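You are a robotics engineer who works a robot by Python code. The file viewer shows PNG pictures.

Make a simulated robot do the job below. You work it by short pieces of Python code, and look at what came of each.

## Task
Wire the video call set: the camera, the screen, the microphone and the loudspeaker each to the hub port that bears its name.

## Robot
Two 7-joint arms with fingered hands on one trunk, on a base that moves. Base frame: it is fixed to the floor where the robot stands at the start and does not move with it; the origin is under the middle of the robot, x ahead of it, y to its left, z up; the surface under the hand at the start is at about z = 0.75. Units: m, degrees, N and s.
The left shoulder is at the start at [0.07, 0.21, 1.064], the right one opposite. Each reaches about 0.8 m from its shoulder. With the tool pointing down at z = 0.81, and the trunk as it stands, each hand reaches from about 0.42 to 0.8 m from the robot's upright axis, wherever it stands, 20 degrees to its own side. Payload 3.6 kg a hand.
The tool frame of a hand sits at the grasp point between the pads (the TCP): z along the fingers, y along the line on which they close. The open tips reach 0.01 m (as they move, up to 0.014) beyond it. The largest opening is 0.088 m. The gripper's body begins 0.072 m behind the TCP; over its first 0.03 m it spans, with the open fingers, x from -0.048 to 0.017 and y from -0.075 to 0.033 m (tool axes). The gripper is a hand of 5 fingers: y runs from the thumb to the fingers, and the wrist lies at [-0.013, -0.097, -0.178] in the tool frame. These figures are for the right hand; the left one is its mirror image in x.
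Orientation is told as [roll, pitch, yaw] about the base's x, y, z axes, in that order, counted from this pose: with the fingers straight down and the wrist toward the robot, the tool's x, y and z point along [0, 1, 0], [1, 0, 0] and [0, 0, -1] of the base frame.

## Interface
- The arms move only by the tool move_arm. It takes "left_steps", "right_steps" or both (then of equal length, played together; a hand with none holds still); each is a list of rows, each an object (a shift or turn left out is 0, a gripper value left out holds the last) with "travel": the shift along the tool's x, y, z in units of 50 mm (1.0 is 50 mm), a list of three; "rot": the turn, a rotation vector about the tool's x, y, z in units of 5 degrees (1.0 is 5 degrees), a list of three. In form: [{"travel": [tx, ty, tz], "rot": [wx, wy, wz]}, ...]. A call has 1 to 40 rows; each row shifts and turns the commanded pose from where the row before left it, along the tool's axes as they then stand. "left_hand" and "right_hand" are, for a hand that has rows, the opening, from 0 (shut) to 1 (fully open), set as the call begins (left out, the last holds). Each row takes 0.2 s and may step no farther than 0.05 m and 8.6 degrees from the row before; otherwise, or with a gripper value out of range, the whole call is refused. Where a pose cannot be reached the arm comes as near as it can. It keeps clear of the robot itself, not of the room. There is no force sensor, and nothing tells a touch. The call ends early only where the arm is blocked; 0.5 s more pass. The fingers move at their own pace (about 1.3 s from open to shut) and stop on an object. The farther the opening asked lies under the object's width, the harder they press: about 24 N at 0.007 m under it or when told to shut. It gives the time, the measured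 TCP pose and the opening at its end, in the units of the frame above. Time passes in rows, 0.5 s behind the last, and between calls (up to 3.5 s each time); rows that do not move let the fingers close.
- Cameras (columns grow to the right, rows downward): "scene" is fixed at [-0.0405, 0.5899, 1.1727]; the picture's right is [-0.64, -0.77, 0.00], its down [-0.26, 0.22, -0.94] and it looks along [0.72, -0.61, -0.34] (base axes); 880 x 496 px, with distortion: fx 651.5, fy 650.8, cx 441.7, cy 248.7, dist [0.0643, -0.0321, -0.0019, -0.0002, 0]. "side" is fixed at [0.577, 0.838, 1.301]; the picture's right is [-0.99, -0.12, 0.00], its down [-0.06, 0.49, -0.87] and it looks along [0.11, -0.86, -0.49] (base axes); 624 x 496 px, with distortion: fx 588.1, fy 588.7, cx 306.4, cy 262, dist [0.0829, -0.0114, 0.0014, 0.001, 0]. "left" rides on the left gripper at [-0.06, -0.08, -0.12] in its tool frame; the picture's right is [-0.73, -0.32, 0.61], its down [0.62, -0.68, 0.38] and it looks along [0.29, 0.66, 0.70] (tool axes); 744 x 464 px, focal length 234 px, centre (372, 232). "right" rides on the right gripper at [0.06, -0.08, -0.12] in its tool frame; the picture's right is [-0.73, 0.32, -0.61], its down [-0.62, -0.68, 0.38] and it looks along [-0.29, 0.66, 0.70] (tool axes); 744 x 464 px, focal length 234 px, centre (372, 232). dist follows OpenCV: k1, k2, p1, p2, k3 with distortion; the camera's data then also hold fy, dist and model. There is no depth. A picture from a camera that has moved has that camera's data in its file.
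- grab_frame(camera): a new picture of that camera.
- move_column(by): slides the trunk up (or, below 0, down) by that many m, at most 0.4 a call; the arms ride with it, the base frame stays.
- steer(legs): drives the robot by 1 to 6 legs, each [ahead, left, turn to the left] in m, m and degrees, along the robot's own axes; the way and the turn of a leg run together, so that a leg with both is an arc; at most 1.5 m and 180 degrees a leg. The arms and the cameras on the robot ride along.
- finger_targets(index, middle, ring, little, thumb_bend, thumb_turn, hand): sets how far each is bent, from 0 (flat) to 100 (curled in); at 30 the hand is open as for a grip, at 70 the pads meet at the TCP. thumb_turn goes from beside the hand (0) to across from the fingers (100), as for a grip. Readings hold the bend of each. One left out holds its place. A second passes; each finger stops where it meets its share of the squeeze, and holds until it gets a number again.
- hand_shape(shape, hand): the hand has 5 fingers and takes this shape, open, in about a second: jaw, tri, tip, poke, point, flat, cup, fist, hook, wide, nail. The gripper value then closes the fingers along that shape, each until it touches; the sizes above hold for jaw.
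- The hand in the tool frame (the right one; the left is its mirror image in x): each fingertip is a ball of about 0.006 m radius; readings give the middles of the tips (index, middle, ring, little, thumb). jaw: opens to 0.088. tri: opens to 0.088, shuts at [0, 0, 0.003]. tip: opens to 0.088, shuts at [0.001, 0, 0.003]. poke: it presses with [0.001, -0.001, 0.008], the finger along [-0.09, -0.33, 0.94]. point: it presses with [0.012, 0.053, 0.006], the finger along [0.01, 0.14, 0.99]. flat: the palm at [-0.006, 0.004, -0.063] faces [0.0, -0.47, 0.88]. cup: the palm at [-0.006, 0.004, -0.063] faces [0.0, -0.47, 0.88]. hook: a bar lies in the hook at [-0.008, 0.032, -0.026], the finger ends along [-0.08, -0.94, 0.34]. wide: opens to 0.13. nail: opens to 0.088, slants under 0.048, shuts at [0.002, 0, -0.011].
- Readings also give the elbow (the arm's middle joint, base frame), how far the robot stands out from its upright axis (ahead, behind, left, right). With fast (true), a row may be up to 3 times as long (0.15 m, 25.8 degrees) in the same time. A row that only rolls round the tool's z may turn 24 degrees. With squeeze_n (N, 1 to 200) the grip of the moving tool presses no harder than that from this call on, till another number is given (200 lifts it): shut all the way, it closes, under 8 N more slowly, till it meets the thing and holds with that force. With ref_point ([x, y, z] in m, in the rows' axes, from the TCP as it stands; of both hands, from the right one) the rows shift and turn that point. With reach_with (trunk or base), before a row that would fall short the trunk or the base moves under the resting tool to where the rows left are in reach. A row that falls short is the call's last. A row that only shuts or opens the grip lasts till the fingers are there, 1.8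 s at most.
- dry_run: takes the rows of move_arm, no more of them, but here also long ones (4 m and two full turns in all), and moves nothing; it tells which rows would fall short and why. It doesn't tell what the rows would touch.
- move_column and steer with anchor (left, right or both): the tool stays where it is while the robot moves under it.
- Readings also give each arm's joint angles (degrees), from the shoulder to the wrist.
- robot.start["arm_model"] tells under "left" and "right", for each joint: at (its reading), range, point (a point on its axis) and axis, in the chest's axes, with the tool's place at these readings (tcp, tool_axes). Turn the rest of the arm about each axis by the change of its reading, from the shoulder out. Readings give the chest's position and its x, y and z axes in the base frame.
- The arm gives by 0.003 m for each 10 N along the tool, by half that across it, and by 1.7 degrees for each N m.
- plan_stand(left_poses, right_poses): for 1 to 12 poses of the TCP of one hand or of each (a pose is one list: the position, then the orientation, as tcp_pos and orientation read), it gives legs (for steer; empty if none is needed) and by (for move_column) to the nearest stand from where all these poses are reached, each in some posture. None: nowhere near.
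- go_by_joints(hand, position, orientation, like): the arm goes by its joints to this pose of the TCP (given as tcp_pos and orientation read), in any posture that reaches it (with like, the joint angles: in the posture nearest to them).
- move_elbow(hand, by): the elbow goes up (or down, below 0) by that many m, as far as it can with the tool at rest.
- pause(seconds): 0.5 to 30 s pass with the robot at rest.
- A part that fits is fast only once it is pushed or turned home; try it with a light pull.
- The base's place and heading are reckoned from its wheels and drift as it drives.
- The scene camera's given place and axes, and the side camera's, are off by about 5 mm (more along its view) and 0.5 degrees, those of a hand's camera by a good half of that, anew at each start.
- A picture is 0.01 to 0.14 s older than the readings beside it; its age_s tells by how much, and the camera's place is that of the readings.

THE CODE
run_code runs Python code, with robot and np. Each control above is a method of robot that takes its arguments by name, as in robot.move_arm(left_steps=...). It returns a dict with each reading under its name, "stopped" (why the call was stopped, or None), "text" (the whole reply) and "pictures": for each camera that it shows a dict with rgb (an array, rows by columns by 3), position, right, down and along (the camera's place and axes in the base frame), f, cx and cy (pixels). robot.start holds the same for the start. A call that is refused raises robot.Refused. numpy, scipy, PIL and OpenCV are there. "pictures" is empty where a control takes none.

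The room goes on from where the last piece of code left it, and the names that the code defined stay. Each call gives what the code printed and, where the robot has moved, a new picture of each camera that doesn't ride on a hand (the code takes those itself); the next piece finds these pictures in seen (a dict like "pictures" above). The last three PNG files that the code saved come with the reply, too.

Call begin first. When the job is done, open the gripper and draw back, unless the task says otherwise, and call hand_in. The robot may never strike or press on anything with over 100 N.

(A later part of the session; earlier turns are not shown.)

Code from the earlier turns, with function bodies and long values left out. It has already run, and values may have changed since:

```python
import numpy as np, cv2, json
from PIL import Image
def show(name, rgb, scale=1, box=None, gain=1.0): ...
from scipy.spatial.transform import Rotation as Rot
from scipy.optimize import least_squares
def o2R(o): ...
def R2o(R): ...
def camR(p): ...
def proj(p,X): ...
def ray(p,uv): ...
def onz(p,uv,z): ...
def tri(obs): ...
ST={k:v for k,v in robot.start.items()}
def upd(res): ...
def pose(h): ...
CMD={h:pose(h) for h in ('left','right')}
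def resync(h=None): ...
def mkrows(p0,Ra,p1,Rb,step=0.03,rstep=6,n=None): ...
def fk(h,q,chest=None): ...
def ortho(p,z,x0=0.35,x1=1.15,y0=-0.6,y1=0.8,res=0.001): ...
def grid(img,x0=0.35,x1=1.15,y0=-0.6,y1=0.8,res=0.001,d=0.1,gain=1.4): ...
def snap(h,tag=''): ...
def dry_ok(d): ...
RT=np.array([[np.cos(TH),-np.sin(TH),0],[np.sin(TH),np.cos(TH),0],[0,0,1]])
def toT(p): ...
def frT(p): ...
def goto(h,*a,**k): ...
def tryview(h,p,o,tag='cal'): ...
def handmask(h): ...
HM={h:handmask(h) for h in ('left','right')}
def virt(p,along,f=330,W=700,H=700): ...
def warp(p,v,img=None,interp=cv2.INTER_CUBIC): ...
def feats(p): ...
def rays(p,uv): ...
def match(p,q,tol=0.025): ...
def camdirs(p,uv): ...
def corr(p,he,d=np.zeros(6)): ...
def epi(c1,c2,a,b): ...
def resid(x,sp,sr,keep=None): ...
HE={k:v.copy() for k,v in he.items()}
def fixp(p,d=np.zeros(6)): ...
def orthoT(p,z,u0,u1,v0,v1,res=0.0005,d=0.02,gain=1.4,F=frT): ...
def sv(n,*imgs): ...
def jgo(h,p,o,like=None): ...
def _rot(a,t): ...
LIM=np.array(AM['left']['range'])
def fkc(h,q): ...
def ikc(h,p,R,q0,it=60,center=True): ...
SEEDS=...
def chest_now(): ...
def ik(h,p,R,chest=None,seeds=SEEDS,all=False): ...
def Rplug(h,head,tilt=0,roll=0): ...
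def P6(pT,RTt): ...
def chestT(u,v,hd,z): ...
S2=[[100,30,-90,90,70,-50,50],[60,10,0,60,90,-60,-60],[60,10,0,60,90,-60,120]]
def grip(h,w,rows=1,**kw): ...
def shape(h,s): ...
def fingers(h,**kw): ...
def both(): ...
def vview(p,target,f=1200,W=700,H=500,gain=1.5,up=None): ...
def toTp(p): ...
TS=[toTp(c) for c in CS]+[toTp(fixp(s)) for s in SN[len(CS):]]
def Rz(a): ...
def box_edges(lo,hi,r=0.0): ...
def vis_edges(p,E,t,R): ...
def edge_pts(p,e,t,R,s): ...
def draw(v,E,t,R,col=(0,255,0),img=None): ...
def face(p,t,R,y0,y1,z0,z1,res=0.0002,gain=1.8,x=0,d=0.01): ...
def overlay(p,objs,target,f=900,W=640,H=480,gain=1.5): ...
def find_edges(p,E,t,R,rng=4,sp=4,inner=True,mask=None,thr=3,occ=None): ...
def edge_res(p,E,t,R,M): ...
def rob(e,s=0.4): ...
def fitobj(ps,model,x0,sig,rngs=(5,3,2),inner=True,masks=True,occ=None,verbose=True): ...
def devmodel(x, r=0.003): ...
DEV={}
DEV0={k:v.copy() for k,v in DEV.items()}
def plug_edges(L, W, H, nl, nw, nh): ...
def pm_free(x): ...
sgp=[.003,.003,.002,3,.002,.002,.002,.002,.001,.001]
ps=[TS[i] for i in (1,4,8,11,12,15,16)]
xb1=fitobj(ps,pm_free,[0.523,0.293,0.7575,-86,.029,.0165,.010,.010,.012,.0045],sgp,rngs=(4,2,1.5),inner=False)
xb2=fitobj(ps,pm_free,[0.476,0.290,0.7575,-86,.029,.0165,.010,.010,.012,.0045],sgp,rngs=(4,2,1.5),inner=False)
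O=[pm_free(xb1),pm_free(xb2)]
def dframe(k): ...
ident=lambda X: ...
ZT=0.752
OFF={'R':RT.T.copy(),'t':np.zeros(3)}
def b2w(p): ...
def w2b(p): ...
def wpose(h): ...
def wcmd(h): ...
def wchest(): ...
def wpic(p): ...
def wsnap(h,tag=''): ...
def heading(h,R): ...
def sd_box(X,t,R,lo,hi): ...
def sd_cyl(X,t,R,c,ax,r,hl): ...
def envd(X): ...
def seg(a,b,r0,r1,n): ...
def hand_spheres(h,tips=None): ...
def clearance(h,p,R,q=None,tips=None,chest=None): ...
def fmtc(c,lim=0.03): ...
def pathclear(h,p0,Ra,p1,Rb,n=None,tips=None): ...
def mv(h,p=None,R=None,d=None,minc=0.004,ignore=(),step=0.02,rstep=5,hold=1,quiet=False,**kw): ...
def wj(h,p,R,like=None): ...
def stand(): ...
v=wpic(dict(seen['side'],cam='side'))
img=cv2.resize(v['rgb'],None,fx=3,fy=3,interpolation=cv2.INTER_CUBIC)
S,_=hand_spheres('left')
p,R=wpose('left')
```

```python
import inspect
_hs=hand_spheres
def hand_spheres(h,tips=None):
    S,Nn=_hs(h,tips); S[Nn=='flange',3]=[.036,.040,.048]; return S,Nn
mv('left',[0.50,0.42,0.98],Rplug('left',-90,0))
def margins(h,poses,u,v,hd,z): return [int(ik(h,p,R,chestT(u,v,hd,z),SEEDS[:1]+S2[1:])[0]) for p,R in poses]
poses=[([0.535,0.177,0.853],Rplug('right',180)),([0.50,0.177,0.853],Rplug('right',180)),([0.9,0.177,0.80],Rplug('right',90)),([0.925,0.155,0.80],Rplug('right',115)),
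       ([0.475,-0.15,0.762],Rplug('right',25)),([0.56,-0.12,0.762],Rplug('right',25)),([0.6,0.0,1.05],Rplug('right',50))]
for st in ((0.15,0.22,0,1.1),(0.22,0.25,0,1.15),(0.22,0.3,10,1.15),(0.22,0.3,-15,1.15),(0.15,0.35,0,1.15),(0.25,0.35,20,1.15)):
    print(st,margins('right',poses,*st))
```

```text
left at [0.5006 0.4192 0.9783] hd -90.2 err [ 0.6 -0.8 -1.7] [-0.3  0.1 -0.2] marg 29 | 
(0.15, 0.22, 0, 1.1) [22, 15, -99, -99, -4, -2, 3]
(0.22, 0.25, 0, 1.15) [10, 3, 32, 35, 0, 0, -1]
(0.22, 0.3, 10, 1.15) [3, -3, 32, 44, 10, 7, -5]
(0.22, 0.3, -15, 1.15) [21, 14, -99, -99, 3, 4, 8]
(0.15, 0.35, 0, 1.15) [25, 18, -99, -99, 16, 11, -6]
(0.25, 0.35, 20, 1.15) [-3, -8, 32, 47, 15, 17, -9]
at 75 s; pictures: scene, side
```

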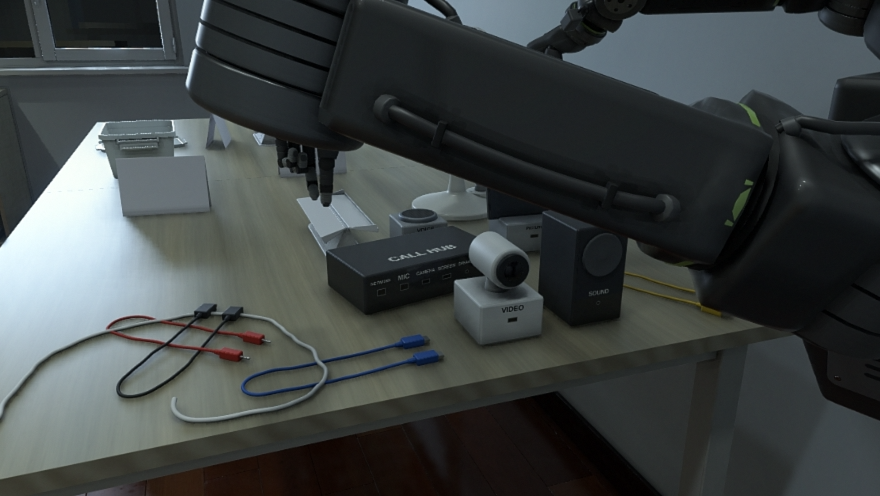

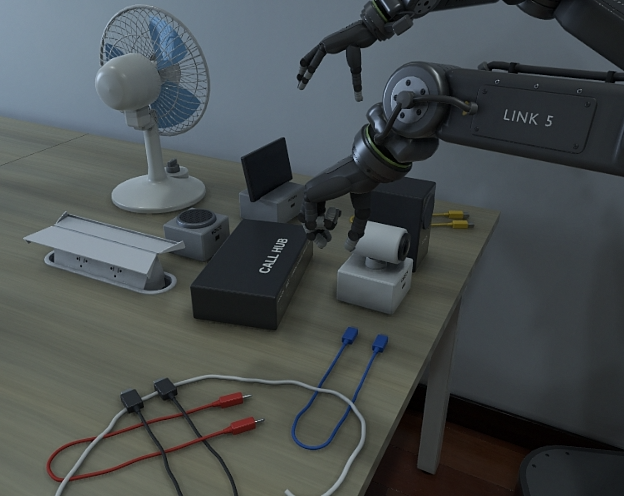

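```python
def drive(u,v,hd,turn_first=False):
    s=stand();legs=[];d=np.array([u-s[0],v-s[1],0]);dh=hd-s[2]
    loc=Rz(-(hd if turn_first else s[2]))@d
    T=[[0,0,float(dh)]] if abs(dh)>0.5 else []; M=[[float(loc[0]),float(loc[1]),0]] if np.linalg.norm(d)>0.003 else []
    r=upd(robot.steer(legs=T+M if turn_first else M+T)); resync(); print('stand',stand(),'t',ST['time_s'])
    if r.get('stopped'): raise RuntimeError('stopped')
def column(z):
    r=upd(robot.move_column(by=float(z-ST['chest position'][2]))); resync(); print('chest',ST['chest position'],ST['trunk travel left (down, up)'])
    if r.get('stopped'): raise RuntimeError('stopped')
def occ_dev(skip):
    def f(p,X):
        s=np.linspace(0.006,0.25,14)[:,None];d=p['position']-X;Y=X+s*d/np.linalg.norm(d)
        Y=Y[s[:,0]<np.linalg.norm(d)]
        for k,x in DEV.items():
            if k!=skip and sd_box(Y,*dframe(k),[0,-x[4]/2,ZT],[x[3],x[4]/2,x[5]]).min()<0.002: return True
        return sd_cyl(Y,*dframe('cam'),[0.05,0,0.853],0,0.03,0.046).min()<0.002
    return f
def moved(p,x,c=None):
    """picture with its pose changed by x=(du,dv,dz,rx,ry,rz) about the point c"""
    q=dict(p);Rr=Rot.from_rotvec(x[3:6]).as_matrix();c=p['position'] if c is None else c
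    q['position']=c+Rr@(p['position']-c)+x[:3]
    for k in ('right','down','along'): q[k]=Rr@p[k]
    return q
def locate(ps,names,sig,c,rngs=(8,5,3,2),verbose=True):
    sig=np.array(sig,float);x=np.zeros(6);O={k:devmodel(DEV[k]) for k in names}
    for p in ps: find_edges(p,[],np.zeros(3),np.eye(3))
    for rng in rngs:
        Ms=[(p,k,find_edges(moved(p,x,c),*O[k],rng=rng,sp=6,mask=HM.get(p.get('cam')),occ=occ_dev(k))) for p in ps for k in names]
        f0=lambda x:np.concatenate([edge_res(moved(p,x,c),*O[k],M) for p,k,M in Ms])
        x=least_squares(lambda z:np.r_[rob(f0(z*sig),0.25*rng)*0.5,z],x/sig).x*sig
    e=f0(x)
    if verbose: print('locate mm',(x[:3]*1000).round(2),'deg',np.degrees(x[3:]).round(2),'n',len(e),'med',np.median(abs(e)).round(2))
    return x
def reloc(ps,names=('hub','scr','spk','cam','mic'),rngs=(12,8,5,3,2)):
    c=np.array([0.65,0.2,0.8]);x=locate(ps,names,[.01,.01,1e-5,1e-6,1e-6,.02],c,rngs)
    Rr=Rot.from_rotvec([0,0,x[5]]).as_matrix();OFF['t']=c+Rr@(OFF['t']-c)+[x[0],x[1],0];OFF['R']=Rr@OFF['R']
    print('stand',stand()); return [moved(p,x,c) for p in ps]
def devs(): return [devmodel(x) for x in DEV.values()]
column(1.15)
drive(0.15,0.35,0)
for h in CMD: print(h,wpose(h)[0])
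mv('right',[0.62,0.08,1.03],Rplug('right',100,0),hold=2)
a=wsnap('right'); b=wsnap('left')
a,=reloc([a])
sv('a.png',overlay(a,devs(),[0.68,0.15,0.78],400,900,700))
```

```text
chest [0.0033, 0.0006, 1.1488] [-0.686, 0.254]
stand [ 0.1486  0.348  -0.3   ] t 79.9
left [0.763  0.5702 1.0682]
right [0.8087 0.1651 1.1424]
right at [0.6175 0.082  1.0279] hd 100.1 err [-2.5  2.  -2.1] [ 0.  -0.1  0.1] marg 17 | 
locate mm [ 1.52 -0.96  0.  ] deg [-0.   -0.   -0.22] n 337 med 0.2
stand [ 0.1507  0.349  -0.5191]
at 83 s; pictures: scene, side, a.png
```

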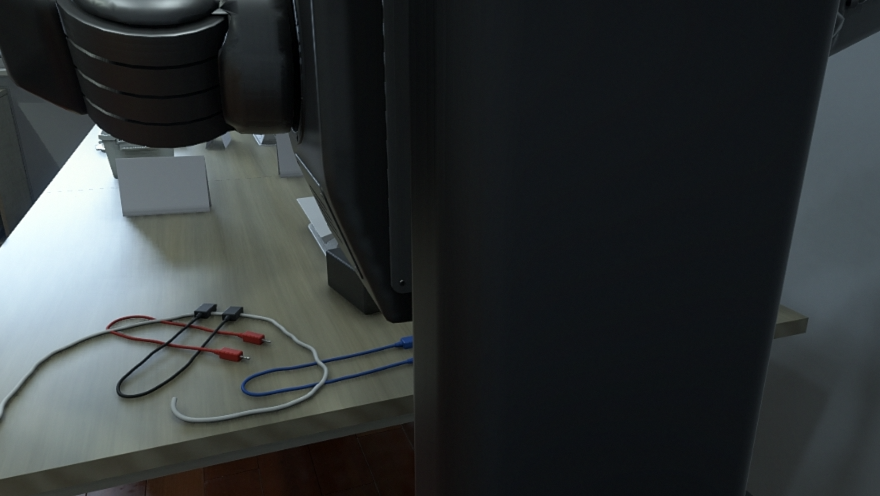

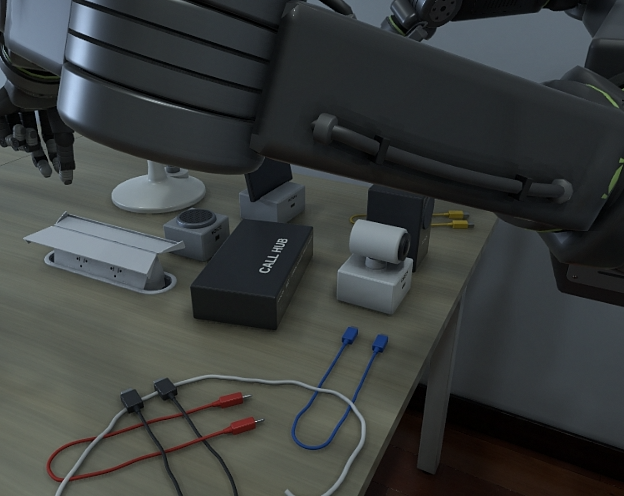

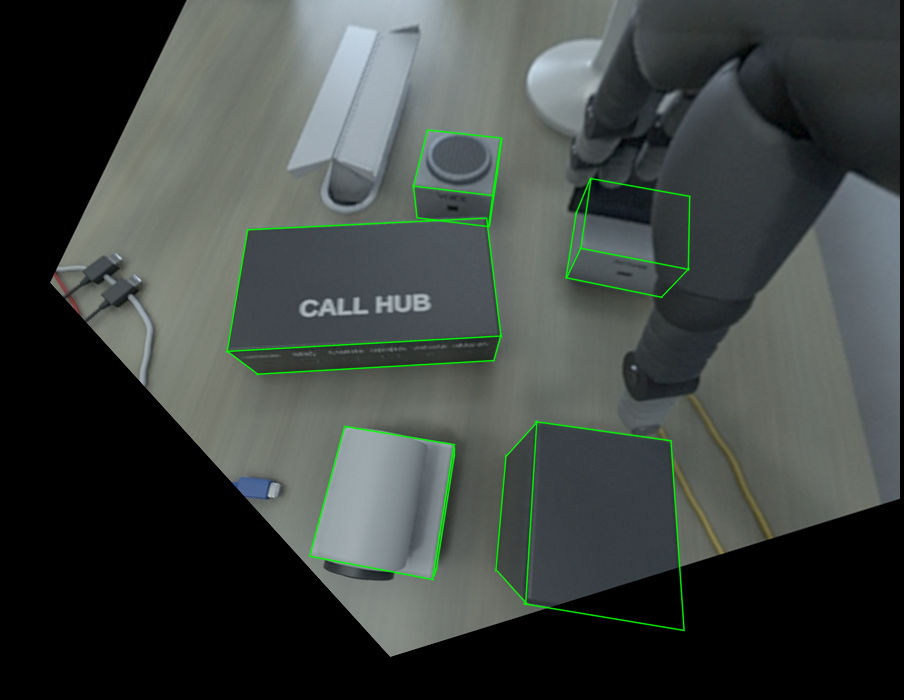

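```python
mv('right',[0.532,0.1766,0.95],Rplug('right',180))
mv('right',[0.532,0.1766,0.853],Rplug('right',180),hold=2)
a=wsnap('right')
grip('right',0.0,squeeze_n=20)
b=wsnap('right')
sv('a.png',overlay(a,devs(),[0.532,0.1766,0.85],400,600,600),overlay(b,devs(),[0.532,0.1766,0.85],400,600,600))
```

```text
right at [0.5321 0.1782 0.9515] hd 180.0 err [0.1 1.6 1.5] [-0.  -0.1 -0. ] marg 19 | 
right at [0.5322 0.175  0.8515] hd 180.0 err [ 0.2 -1.6 -1.5] [ 0.1 -0.  -0. ] marg 24 | barrel-index 10
right width 0.0477 bend [46.0, 46.0, 45.0, 48.0, 50.0, 100.0] 
   tips mm [[5.0, 32.3, 3.1], [-9.1, 32.2, 3.4], [-23.4, 33.3, -0.1], [-36.0, 31.7, -9.7], [0.8, -31.0, 3.2]]
at 90 s; pictures: scene, side, a.png
```

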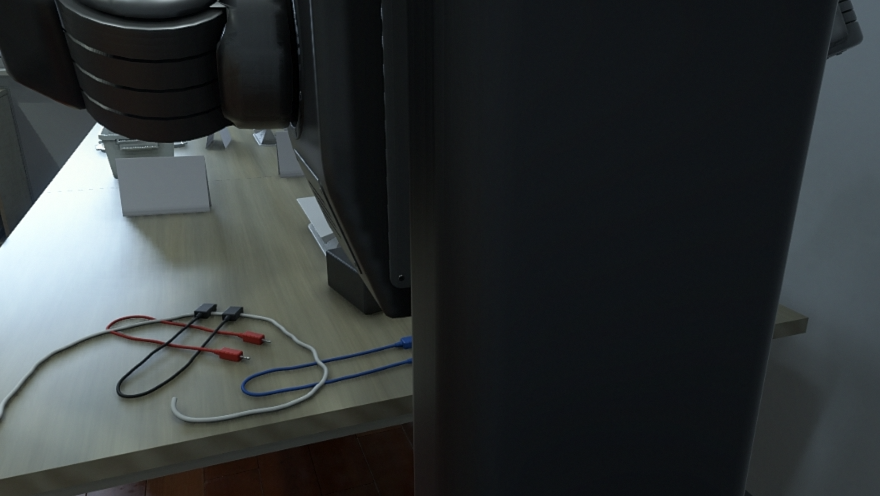

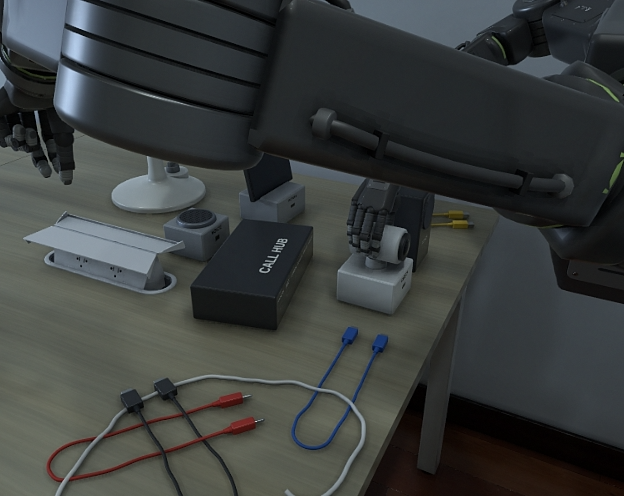

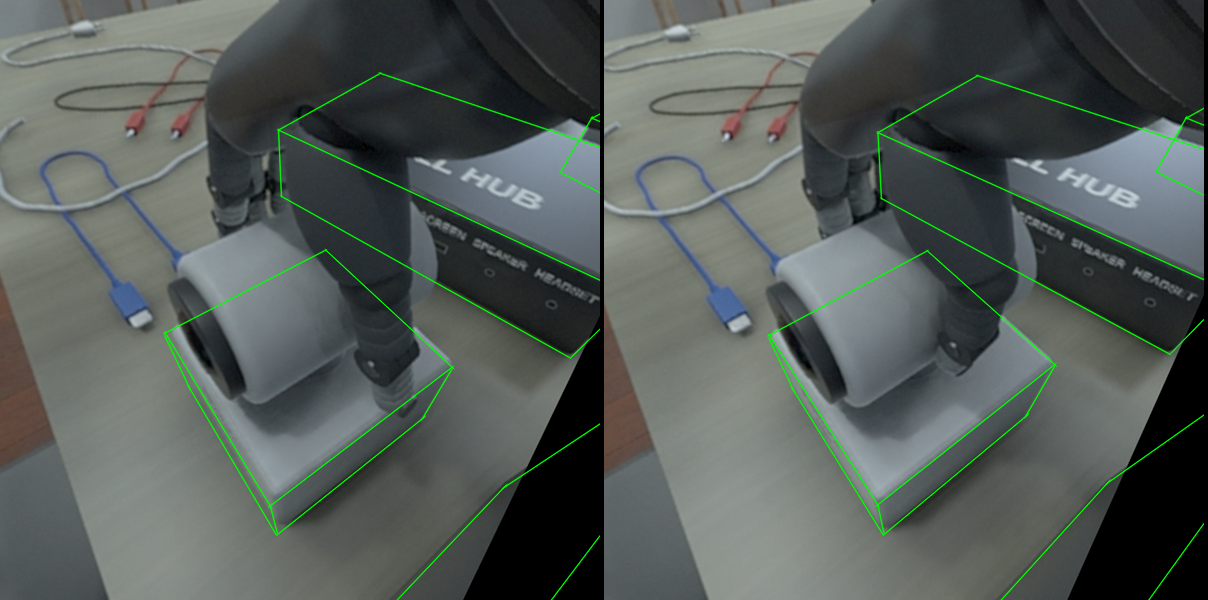

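```python
def fixedpic(name):
    p=dict(robot.grab_frame(camera=name)['pictures'][name]);p['cam']=name
    for k in ('position','right','down','along'): p[k]=toT(p[k])
    return p
s0=fixedpic('side')
mv('right',d=[0,0,0.005],ignore=('barrel',),hold=2)
c=wsnap('right'); s1=fixedpic('side')
print(ST['right_fingertips'],ST['right_gripper_width'])
def crop(p,box,s=4,gain=1.5): return (255*(cv2.resize(p['rgb'][box[1]:box[3],box[0]:box[2]],None,fx=s,fy=s,interpolation=cv2.INTER_CUBIC)/255.)**(1/gain)).astype(np.uint8)
sv('a.png',crop(s0,(320,190,440,330)),crop(s1,(320,190,440,330)),overlay(c,devs(),[0.532,0.1766,0.85],400,560,560))
```

```text
right at [0.5328 0.1755 0.8535] hd -179.9 err [ 0.8 -1.1 -4.5] [-0.2  0.1  0.1] marg 24 | barrel-index -5
[[0.0041, 0.032, 0.0028], [-0.0095, 0.0332, 0.0025], [-0.0234, 0.0333, -0.0001], [-0.036, 0.0317, -0.0097], [0.0007, -0.0306, 0.0036]] 0.0469
at 91 s; pictures: scene, side, a.png
```

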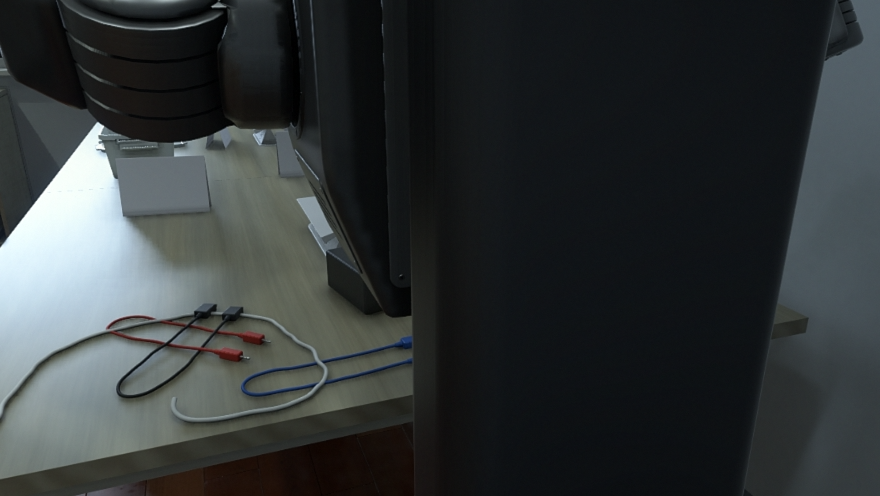

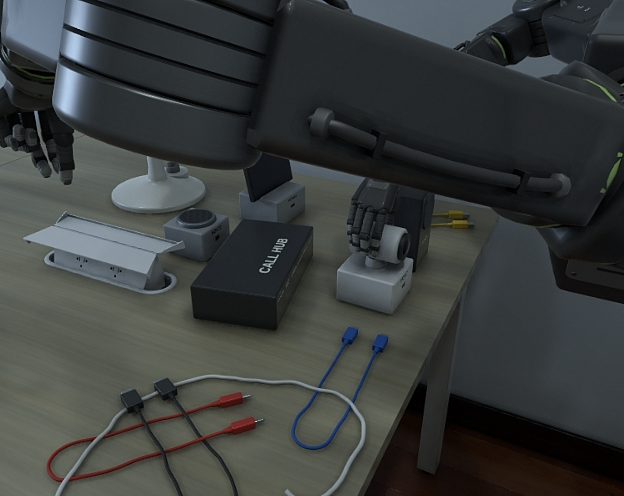

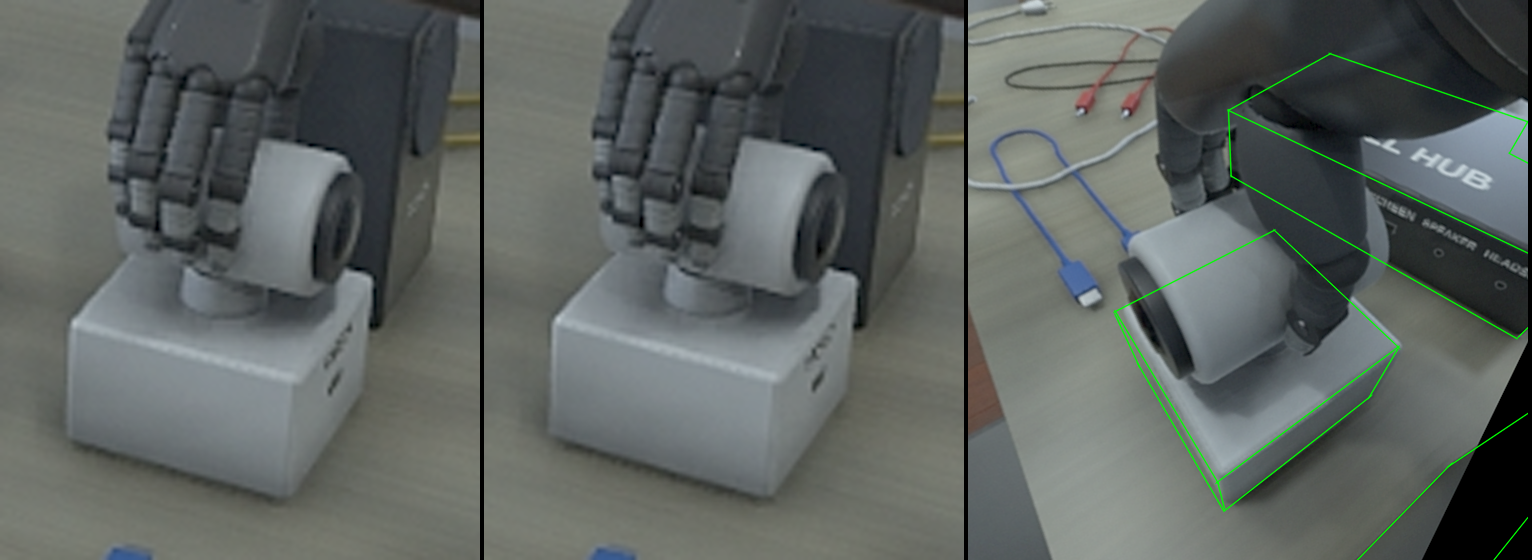

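```python
mv('right',d=[0,0,0.004],ignore=('barrel',),hold=2)
c=wsnap('right'); s2=fixedpic('side')
print(ST['right_fingertips'],ST['right_gripper_width'])
def shift(a,b,box):
    A=cv2.cvtColor(a['rgb'],cv2.COLOR_RGB2GRAY).astype(np.float32)[box[1]:box[3],box[0]:box[2]];B=cv2.cvtColor(b['rgb'],cv2.COLOR_RGB2GRAY).astype(np.float32)[box[1]:box[3],box[0]:box[2]]
    W=np.eye(2,3,dtype=np.float32);cc,W=cv2.findTransformECC(A,B,W,cv2.MOTION_TRANSLATION,(3,100,1e-6),None,3);return W[:,2].round(2),round(cc,3)
print(shift(s0,s1,(330,265,420,322)),shift(s0,s2,(330,265,420,322)),shift(s0,s2,(190,240,300,330)))
sv('a.png',crop(s0,(320,190,440,330)),crop(s2,(320,190,440,330)))
```

```text
right at [0.5312 0.1759 0.858 ] hd 180.0 err [-0.8 -0.7 -4. ] [-0.1  0.1 -0. ] marg 23 | barrel-middle -5
[[0.0041, 0.032, 0.0028], [-0.0099, 0.0315, 0.0035], [-0.0234, 0.0333, -0.0001], [-0.0359, 0.0309, -0.0102], [0.0007, -0.0306, 0.0036]] 0.0468
(array([-0.15, -0.44], dtype=float32), 0.98) (array([ 0.63, -1.79], dtype=float32), 0.973) (array([ 0., -0.], dtype=float32), 1.0)
at 92 s; pictures: scene, side, a.png
```

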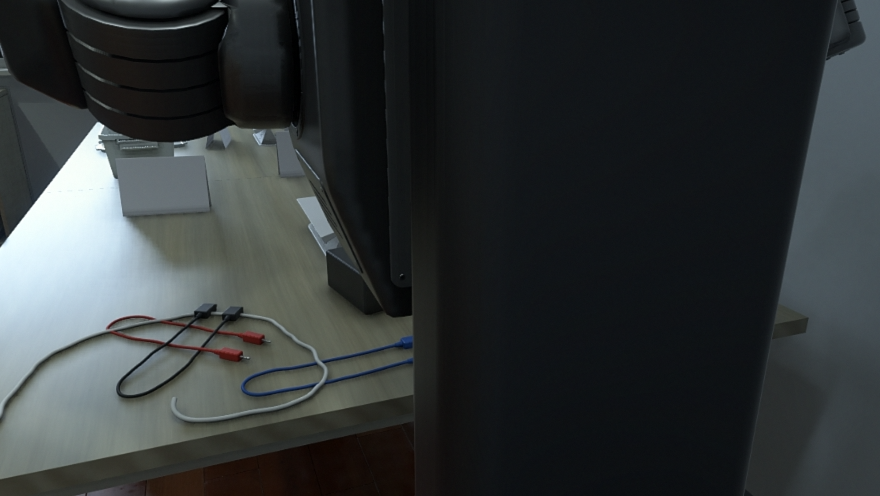

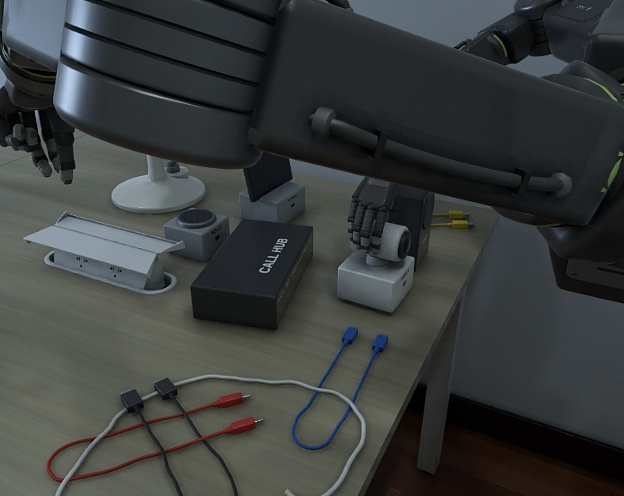

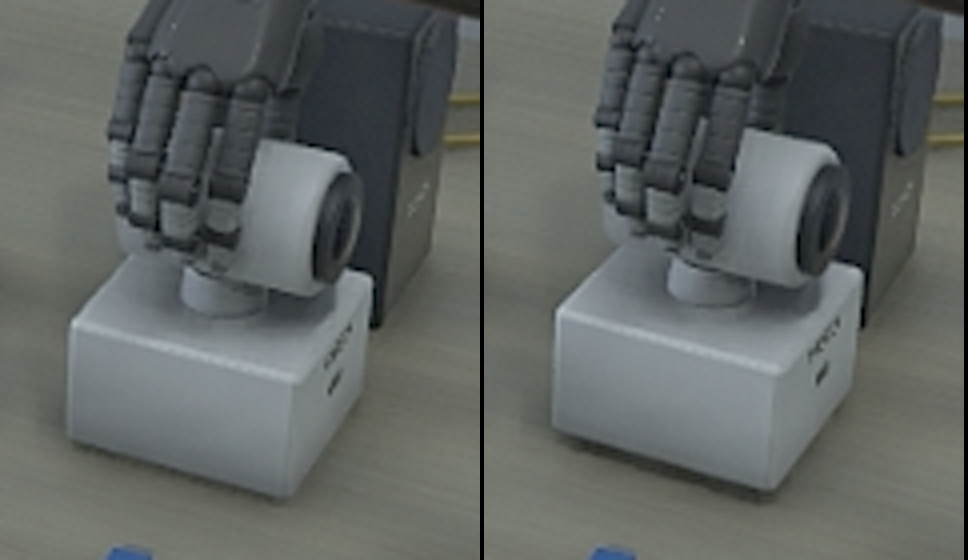

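```python
mv('right',d=[0,0,0.002],ignore=('barrel',))
mv('right',d=[-0.036,0,0],ignore=('barrel',),step=0.008)
mv('right',d=[0,0,-0.011],ignore=('barrel',),step=0.003,hold=2)
grip('right',0.088)
DEV['cam'][0]-=0.036
mv('right',d=[0,0,0.11],ignore=('barrel',),hold=2)
a=wsnap('right')
def refit(ps,k,sig=(.006,.006,3),rngs=(8,5,3,2)):
    x=DEV[k].copy()
    r=fitobj(ps,lambda y:devmodel(np.r_[y,x[3:]]),x[:3],sig,rngs,occ=occ_dev(k)); DEV[k][:3]=r
    c=lambda x:np.r_[x[:2],0]+Rz(x[2])@[x[3]/2,0,0]
    print(k,'moved from start by mm',((c(DEV[k])-c(DEV0[k]))*1000).round(1)[:2],'deg',(DEV[k][2]-DEV0[k][2]).round(1))
refit([a],'cam')
sv('a.png',overlay(a,devs(),[0.532,0.1766,0.80],400,700,600))
```

```text
right at [0.5302 0.1758 0.8632] hd 180.0 err [-1.8 -0.8 -0.8] [ 0.   0.1 -0. ] marg 23 | barrel-middle -5
right at [0.4959 0.1765 0.864 ] hd 180.0 err [-0.1 -0.1  0. ] [ 0.   0.2 -0. ] marg 15 | barrel-thumb -4
right at [0.4964 0.1747 0.8527] hd -179.9 err [ 0.4 -1.9 -0.3] [-0.1  0.1  0.1] marg 16 | barrel-index -6
right width 0.082 bend [31.0, 30.0, 30.0, 32.0, 34.0, 97.0] 
   tips mm [[4.5, 47.2, 3.1], [-9.0, 50.3, 2.6], [-22.5, 50.4, 1.7], [-35.5, 48.1, -17.4], [-0.3, -49.8, 0.9]]
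right at [0.4963 0.177  0.9649] hd 180.0 err [0.3 0.4 1.9] [ 0.   0.1 -0. ] marg 11 | 
fit [ 0.4539  0.176  -0.6418] n 68 med 0.1
cam moved from start by mm [-30.6  -1.4] deg -1.0
at 103 s; pictures: scene, side, a.png
```

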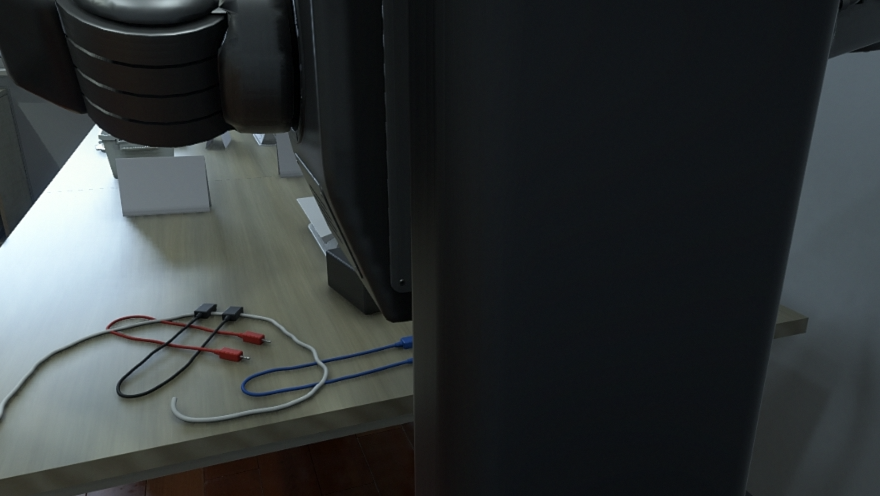

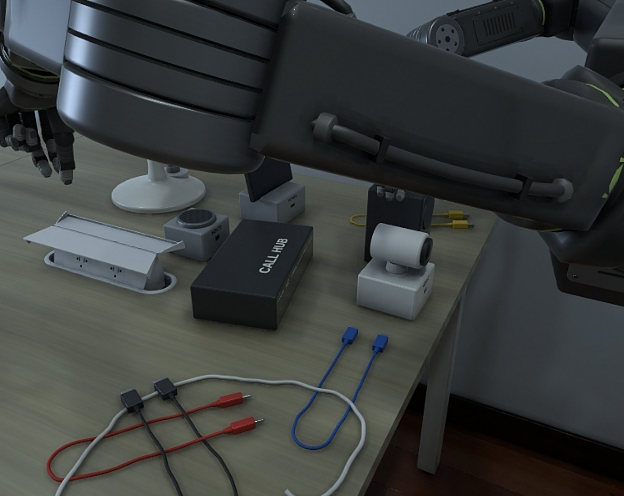

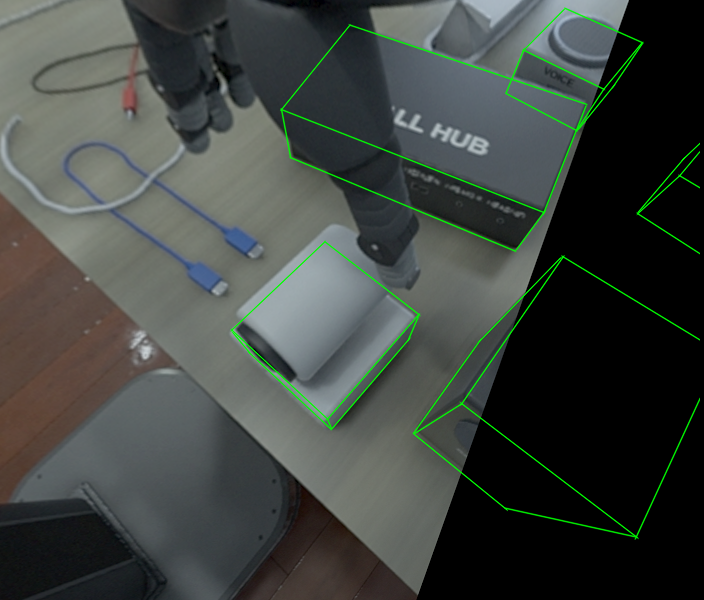

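```python
PORTY={'NETWORK':0.0983,'MIC':0.059,'CAMERA':0.0197,'SCREEN':-0.0197,'SPEAKER':-0.059}
def port(name):
    if name in PORTY: t,R=dframe('hub'); return t+R@[0,PORTY[name],0.7845],DEV['hub'][2]
    t,R=dframe(name); return t+R@[0,0,0.785],DEV[name][2]
def ins_pose(name,back=0.03,tilt=6):
    p,hd=port(name); return p-Rz(hd)@[back,0,0],Rplug('right',hd,tilt)
poses=[ins_pose(n) for n in ('SPEAKER','MIC','cam','spk','scr')]+[([0.86,0.125,0.785],Rplug('right',25,6))]
print('hubSPK hubMIC cam spk scr mic')
for st in ((0.1,0.62,10,1.2),(0.15,0.65,25,1.2),(0.15,0.7,10,1.25),(0.08,0.6,30,1.2),(0.25,0.55,25,1.2),(0.25,0.45,25,1.2),(0.3,0.5,35,1.2)):
    print(st,margins('right',poses,*st))
st=(0.12,0.65,20,1.2)
for p in ([0.5,0.33],[0.6,0.38],[0.55,0.45],[0.65,0.48],[0.55,0.55],[0.7,0.55]):
    print(p,margins('right',[(p+[0.762],Rplug('right',h,6)) for h in (-20,0,20,45,70,90,120,150,180,200)],*st))
```

```text
hubSPK hubMIC cam spk scr mic
(0.1, 0.62, 10, 1.2) [17, 8, 5, 29, -99, -99]
(0.15, 0.65, 25, 1.2) [28, 9, 4, 13, -99, -99]
(0.15, 0.7, 10, 1.25) [30, 14, 12, 24, -99, -99]
(0.08, 0.6, 30, 1.2) [28, 8, 6, 16, -99, -99]
(0.25, 0.55, 25, 1.2) [8, 0, 1, 14, 37, 27]
(0.25, 0.45, 25, 1.2) [0, -4, -3, 8, 27, 15]
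(0.3, 0.5, 35, 1.2) [2, -1, -15, -2, 16, 26]
[0.5, 0.33] [-11, 1, 4, 15, 19, 23, 20, 18, 18, 27]
[0.6, 0.38] [-4, 1, 5, 10, 28, 31, 40, 46, 28, 18]
[0.55, 0.45] [-20, -3, 0, 7, 14, 20, 26, 35, 42, 29]
[0.65, 0.48] [-5, -2, 2, 7, 18, 35, 42, 52, 30, 19]
[0.55, 0.55] [0, -8, -3, 4, 10, 14, 23, 31, 41, 35]
[0.7, 0.55] [0, 3, 5, 8, 18, 31, 52, 49, 28, 14]
at 103 s; pictures: none, as the robot has not moved
```

```python
mv('right',[0.60,0.10,1.0],Rplug('right',100))
shape('right','tri'); grip('right',0.03)
column(1.22)
drive(0.13,0.68,15)
for h in CMD: print(h,wpose(h)[0],heading(h,wpose(h)[1]))
mv('right',[0.62,0.36,0.93],Rplug('right',60),hold=2); a=wsnap('right')
mv('right',[0.62,0.30,0.95],Rplug('right',30,20),hold=2); b=wsnap('right')
a,b=reloc([a,b])
sv('a.png',overlay(a,devs(),[0.68,0.25,0.78],400,700,600),overlay(b,devs(),[0.68,0.2,0.78],400,700,600))
```

```text
right at [0.601  0.1001 0.9986] hd 100.0 err [ 1.   0.1 -1.4] [ 0.  -0.1 -0. ] marg 11 | 
right width 0.0276 bend [57.0, 56.0, 95.0, 96.0, 58.0, 100.0] 
   tips mm [[6.9, 19.7, 3.0], [-7.1, 21.8, 4.3], [-21.0, -6.2, -46.5], [-31.5, -6.8, -52.3], [0.4, -21.2, 2.9]]
chest [0.2626, 0.2755, 1.2194] [-0.756, 0.184]
stand [ 0.1303  0.6882 14.1809] t 114.6
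left [0.6734 1.0525 1.1301] -96.01905344599434
right [0.6284 0.5565 1.0616] 114.28094655400567
right at [0.6219 0.3599 0.9287] hd 60.1 err [ 1.9 -0.1 -1.3] [ 0.  -0.1  0.1] marg 11 | 
right at [0.6237 0.3013 0.9488] hd 30.3 err [ 3.7  1.3 -1.2] [-0.1 -0.1  0.3] marg 12 | 
locate mm [0.85 1.95 0.  ] deg [-0.   -0.    0.59] n 382 med 0.4
stand [ 0.1261  0.6847 14.774 ]
at 120 s; pictures: scene, side, a.png
```

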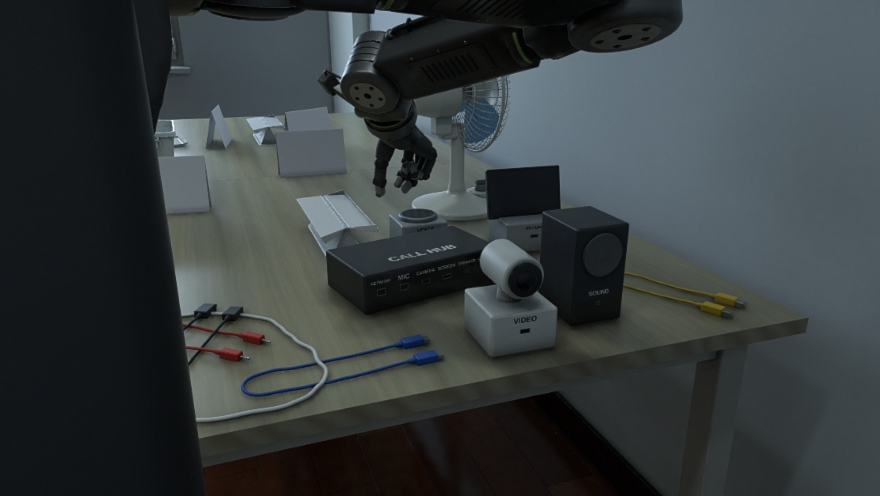

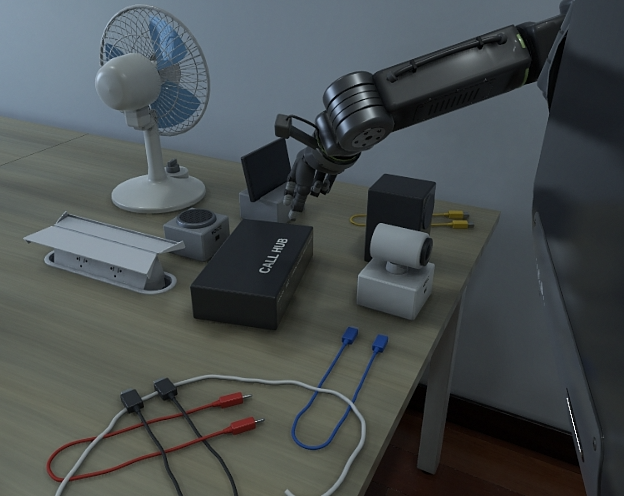

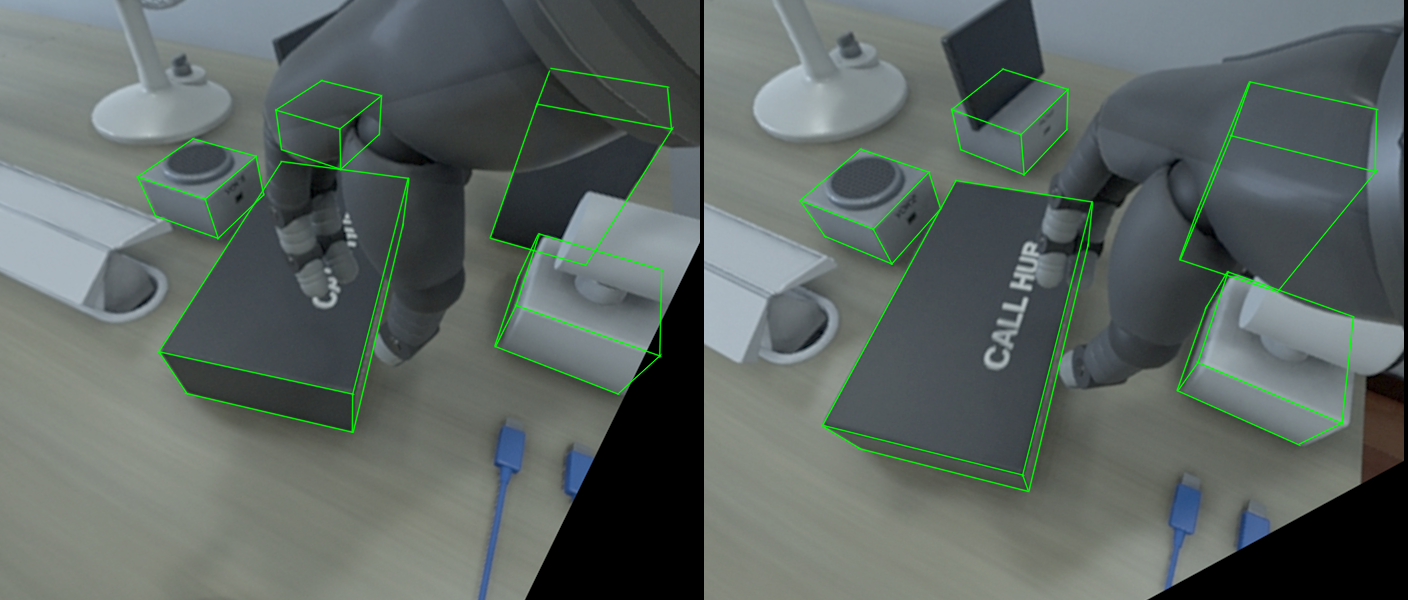

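```python
refit([a,b],'cam')
FX={}
for nm in ('scene','side'):
    p=fixedpic(nm); x=locate([p],list(DEV),[.006]*3+[.01]*3,p['position'],rngs=(8,5,3,2,1.5)); q=moved(p,x)
    FX[nm]={k:q[k] for k in ('position','right','down','along')}
def fpic(nm):
    p=dict(robot.grab_frame(camera=nm)['pictures'][nm]);p['cam']=nm;p.update(FX[nm]);return p
def vloc(p,names=('hub','scr','spk','cam','mic'),verbose=False):
    x=locate([p],names,[.002]*3+[.002]*3,p['tool'][0],rngs=(4,2,1.5),verbose=verbose); q=moved(p,x,p['tool'][0])
    q['tool']=(p['tool'][0]+x[:3],Rot.from_rotvec(x[3:]).as_matrix()@p['tool'][1]); return q
mv('right',[0.60,0.36,0.88],Rplug('right',13,20),hold=2)
T=[]
for d in ([0,0,0],[0.002,0,0],[0,0.002,0],[0,0,0.002],[0,-0.001,0],[0,0,-0.001],[-0.002,0,0],[0,-0.001,0],[0,0,-0.001],[0,-0.02,0],[0,0.02,0]):
    mv('right',d=d,hold=2,quiet=True); p=wsnap('right'); q=vloc(p); T.append(q)
    print(d,'read-cmd',((p['tool'][0]-p['cmd'][0])*1000).round(1),'vis-cmd',((q['tool'][0]-p['cmd'][0])*1000).round(2),np.degrees(Rot.from_matrix(q['tool'][1]@p['cmd'][1].T).as_rotvec()).round(2))
sv('a.png',overlay(q,devs(),[0.68,0.25,0.78],400,700,600),overlay(fpic('side'),devs(),[0.68,0.2,0.78],1200,700,600))
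```

```text
fit [ 0.4494  0.1762 -0.7442] n 131 med 0.41
cam moved from start by mm [-35.   -1.3] deg -1.1
locate mm [ 4.35 -1.84  0.55] deg [0.09 0.01 0.03] n 258 med 0.27
locate mm [ 0.98 -2.42  0.27] deg [ 0.2   0.41 -0.15] n 251 med 0.23
right at [0.5999 0.3602 0.8808] hd 13.0 err [-0.1  0.2  0.8] [0.2 0.  0.1] marg -1 | 
[0, 0, 0] read-cmd [0.1 0.4 0.6] vis-cmd [-0.66  0.38  0.51] [0.18 0.16 0.17]
[0.002, 0, 0] read-cmd [1.6 0.5 1.3] vis-cmd [0.45 1.33 1.38] [0.17 0.12 0.28]
[0, 0.002, 0] read-cmd [ 0.3 -0.1 -1.3] vis-cmd [0.34 0.15 0.89] [ 0.13 -0.04  0.24]
[0, 0, 0.002] read-cmd [1.3 1.8 0.1] vis-cmd [1.06 1.57 1.72] [0.2  0.17 0.32]
[0, -0.001, 0] read-cmd [ 1.2  0.8 -1. ] vis-cmd [ 1.32  1.73 -0.03] [0.15 0.03 0.13]
[0, 0, -0.001] read-cmd [1.2 0.8 0. ] vis-cmd [1.38 1.69 1.04] [0.16 0.02 0.13]
[-0.002, 0, 0] read-cmd [1.  0.7 1.2] vis-cmd [1.82 1.95 2.09] [ 0.07 -0.    0.07]
[0, -0.001, 0] read-cmd [1.  0.3 1.4] vis-cmd [ 1.34 -0.02  2.42] [0.03 0.11 0.1 ]
[0, 0, -0.001] read-cmd [ 2.1 -0.4  1.1] vis-cmd [ 2.15 -1.2   2.01] [0.27 0.26 0.1 ]
[0, -0.02, 0] read-cmd [ 1.9  0.2 -0.8] vis-cmd [ 1.94  0.75 -0.11] [0.14 0.11 0.15]
[0, 0.02, 0] read-cmd [ 1.6  0.5 -1.6] vis-cmd [ 1.08 -1.1  -1.22] [0.26 0.2  0.3 ]
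at 133 s; pictures: scene, side, a.png
```

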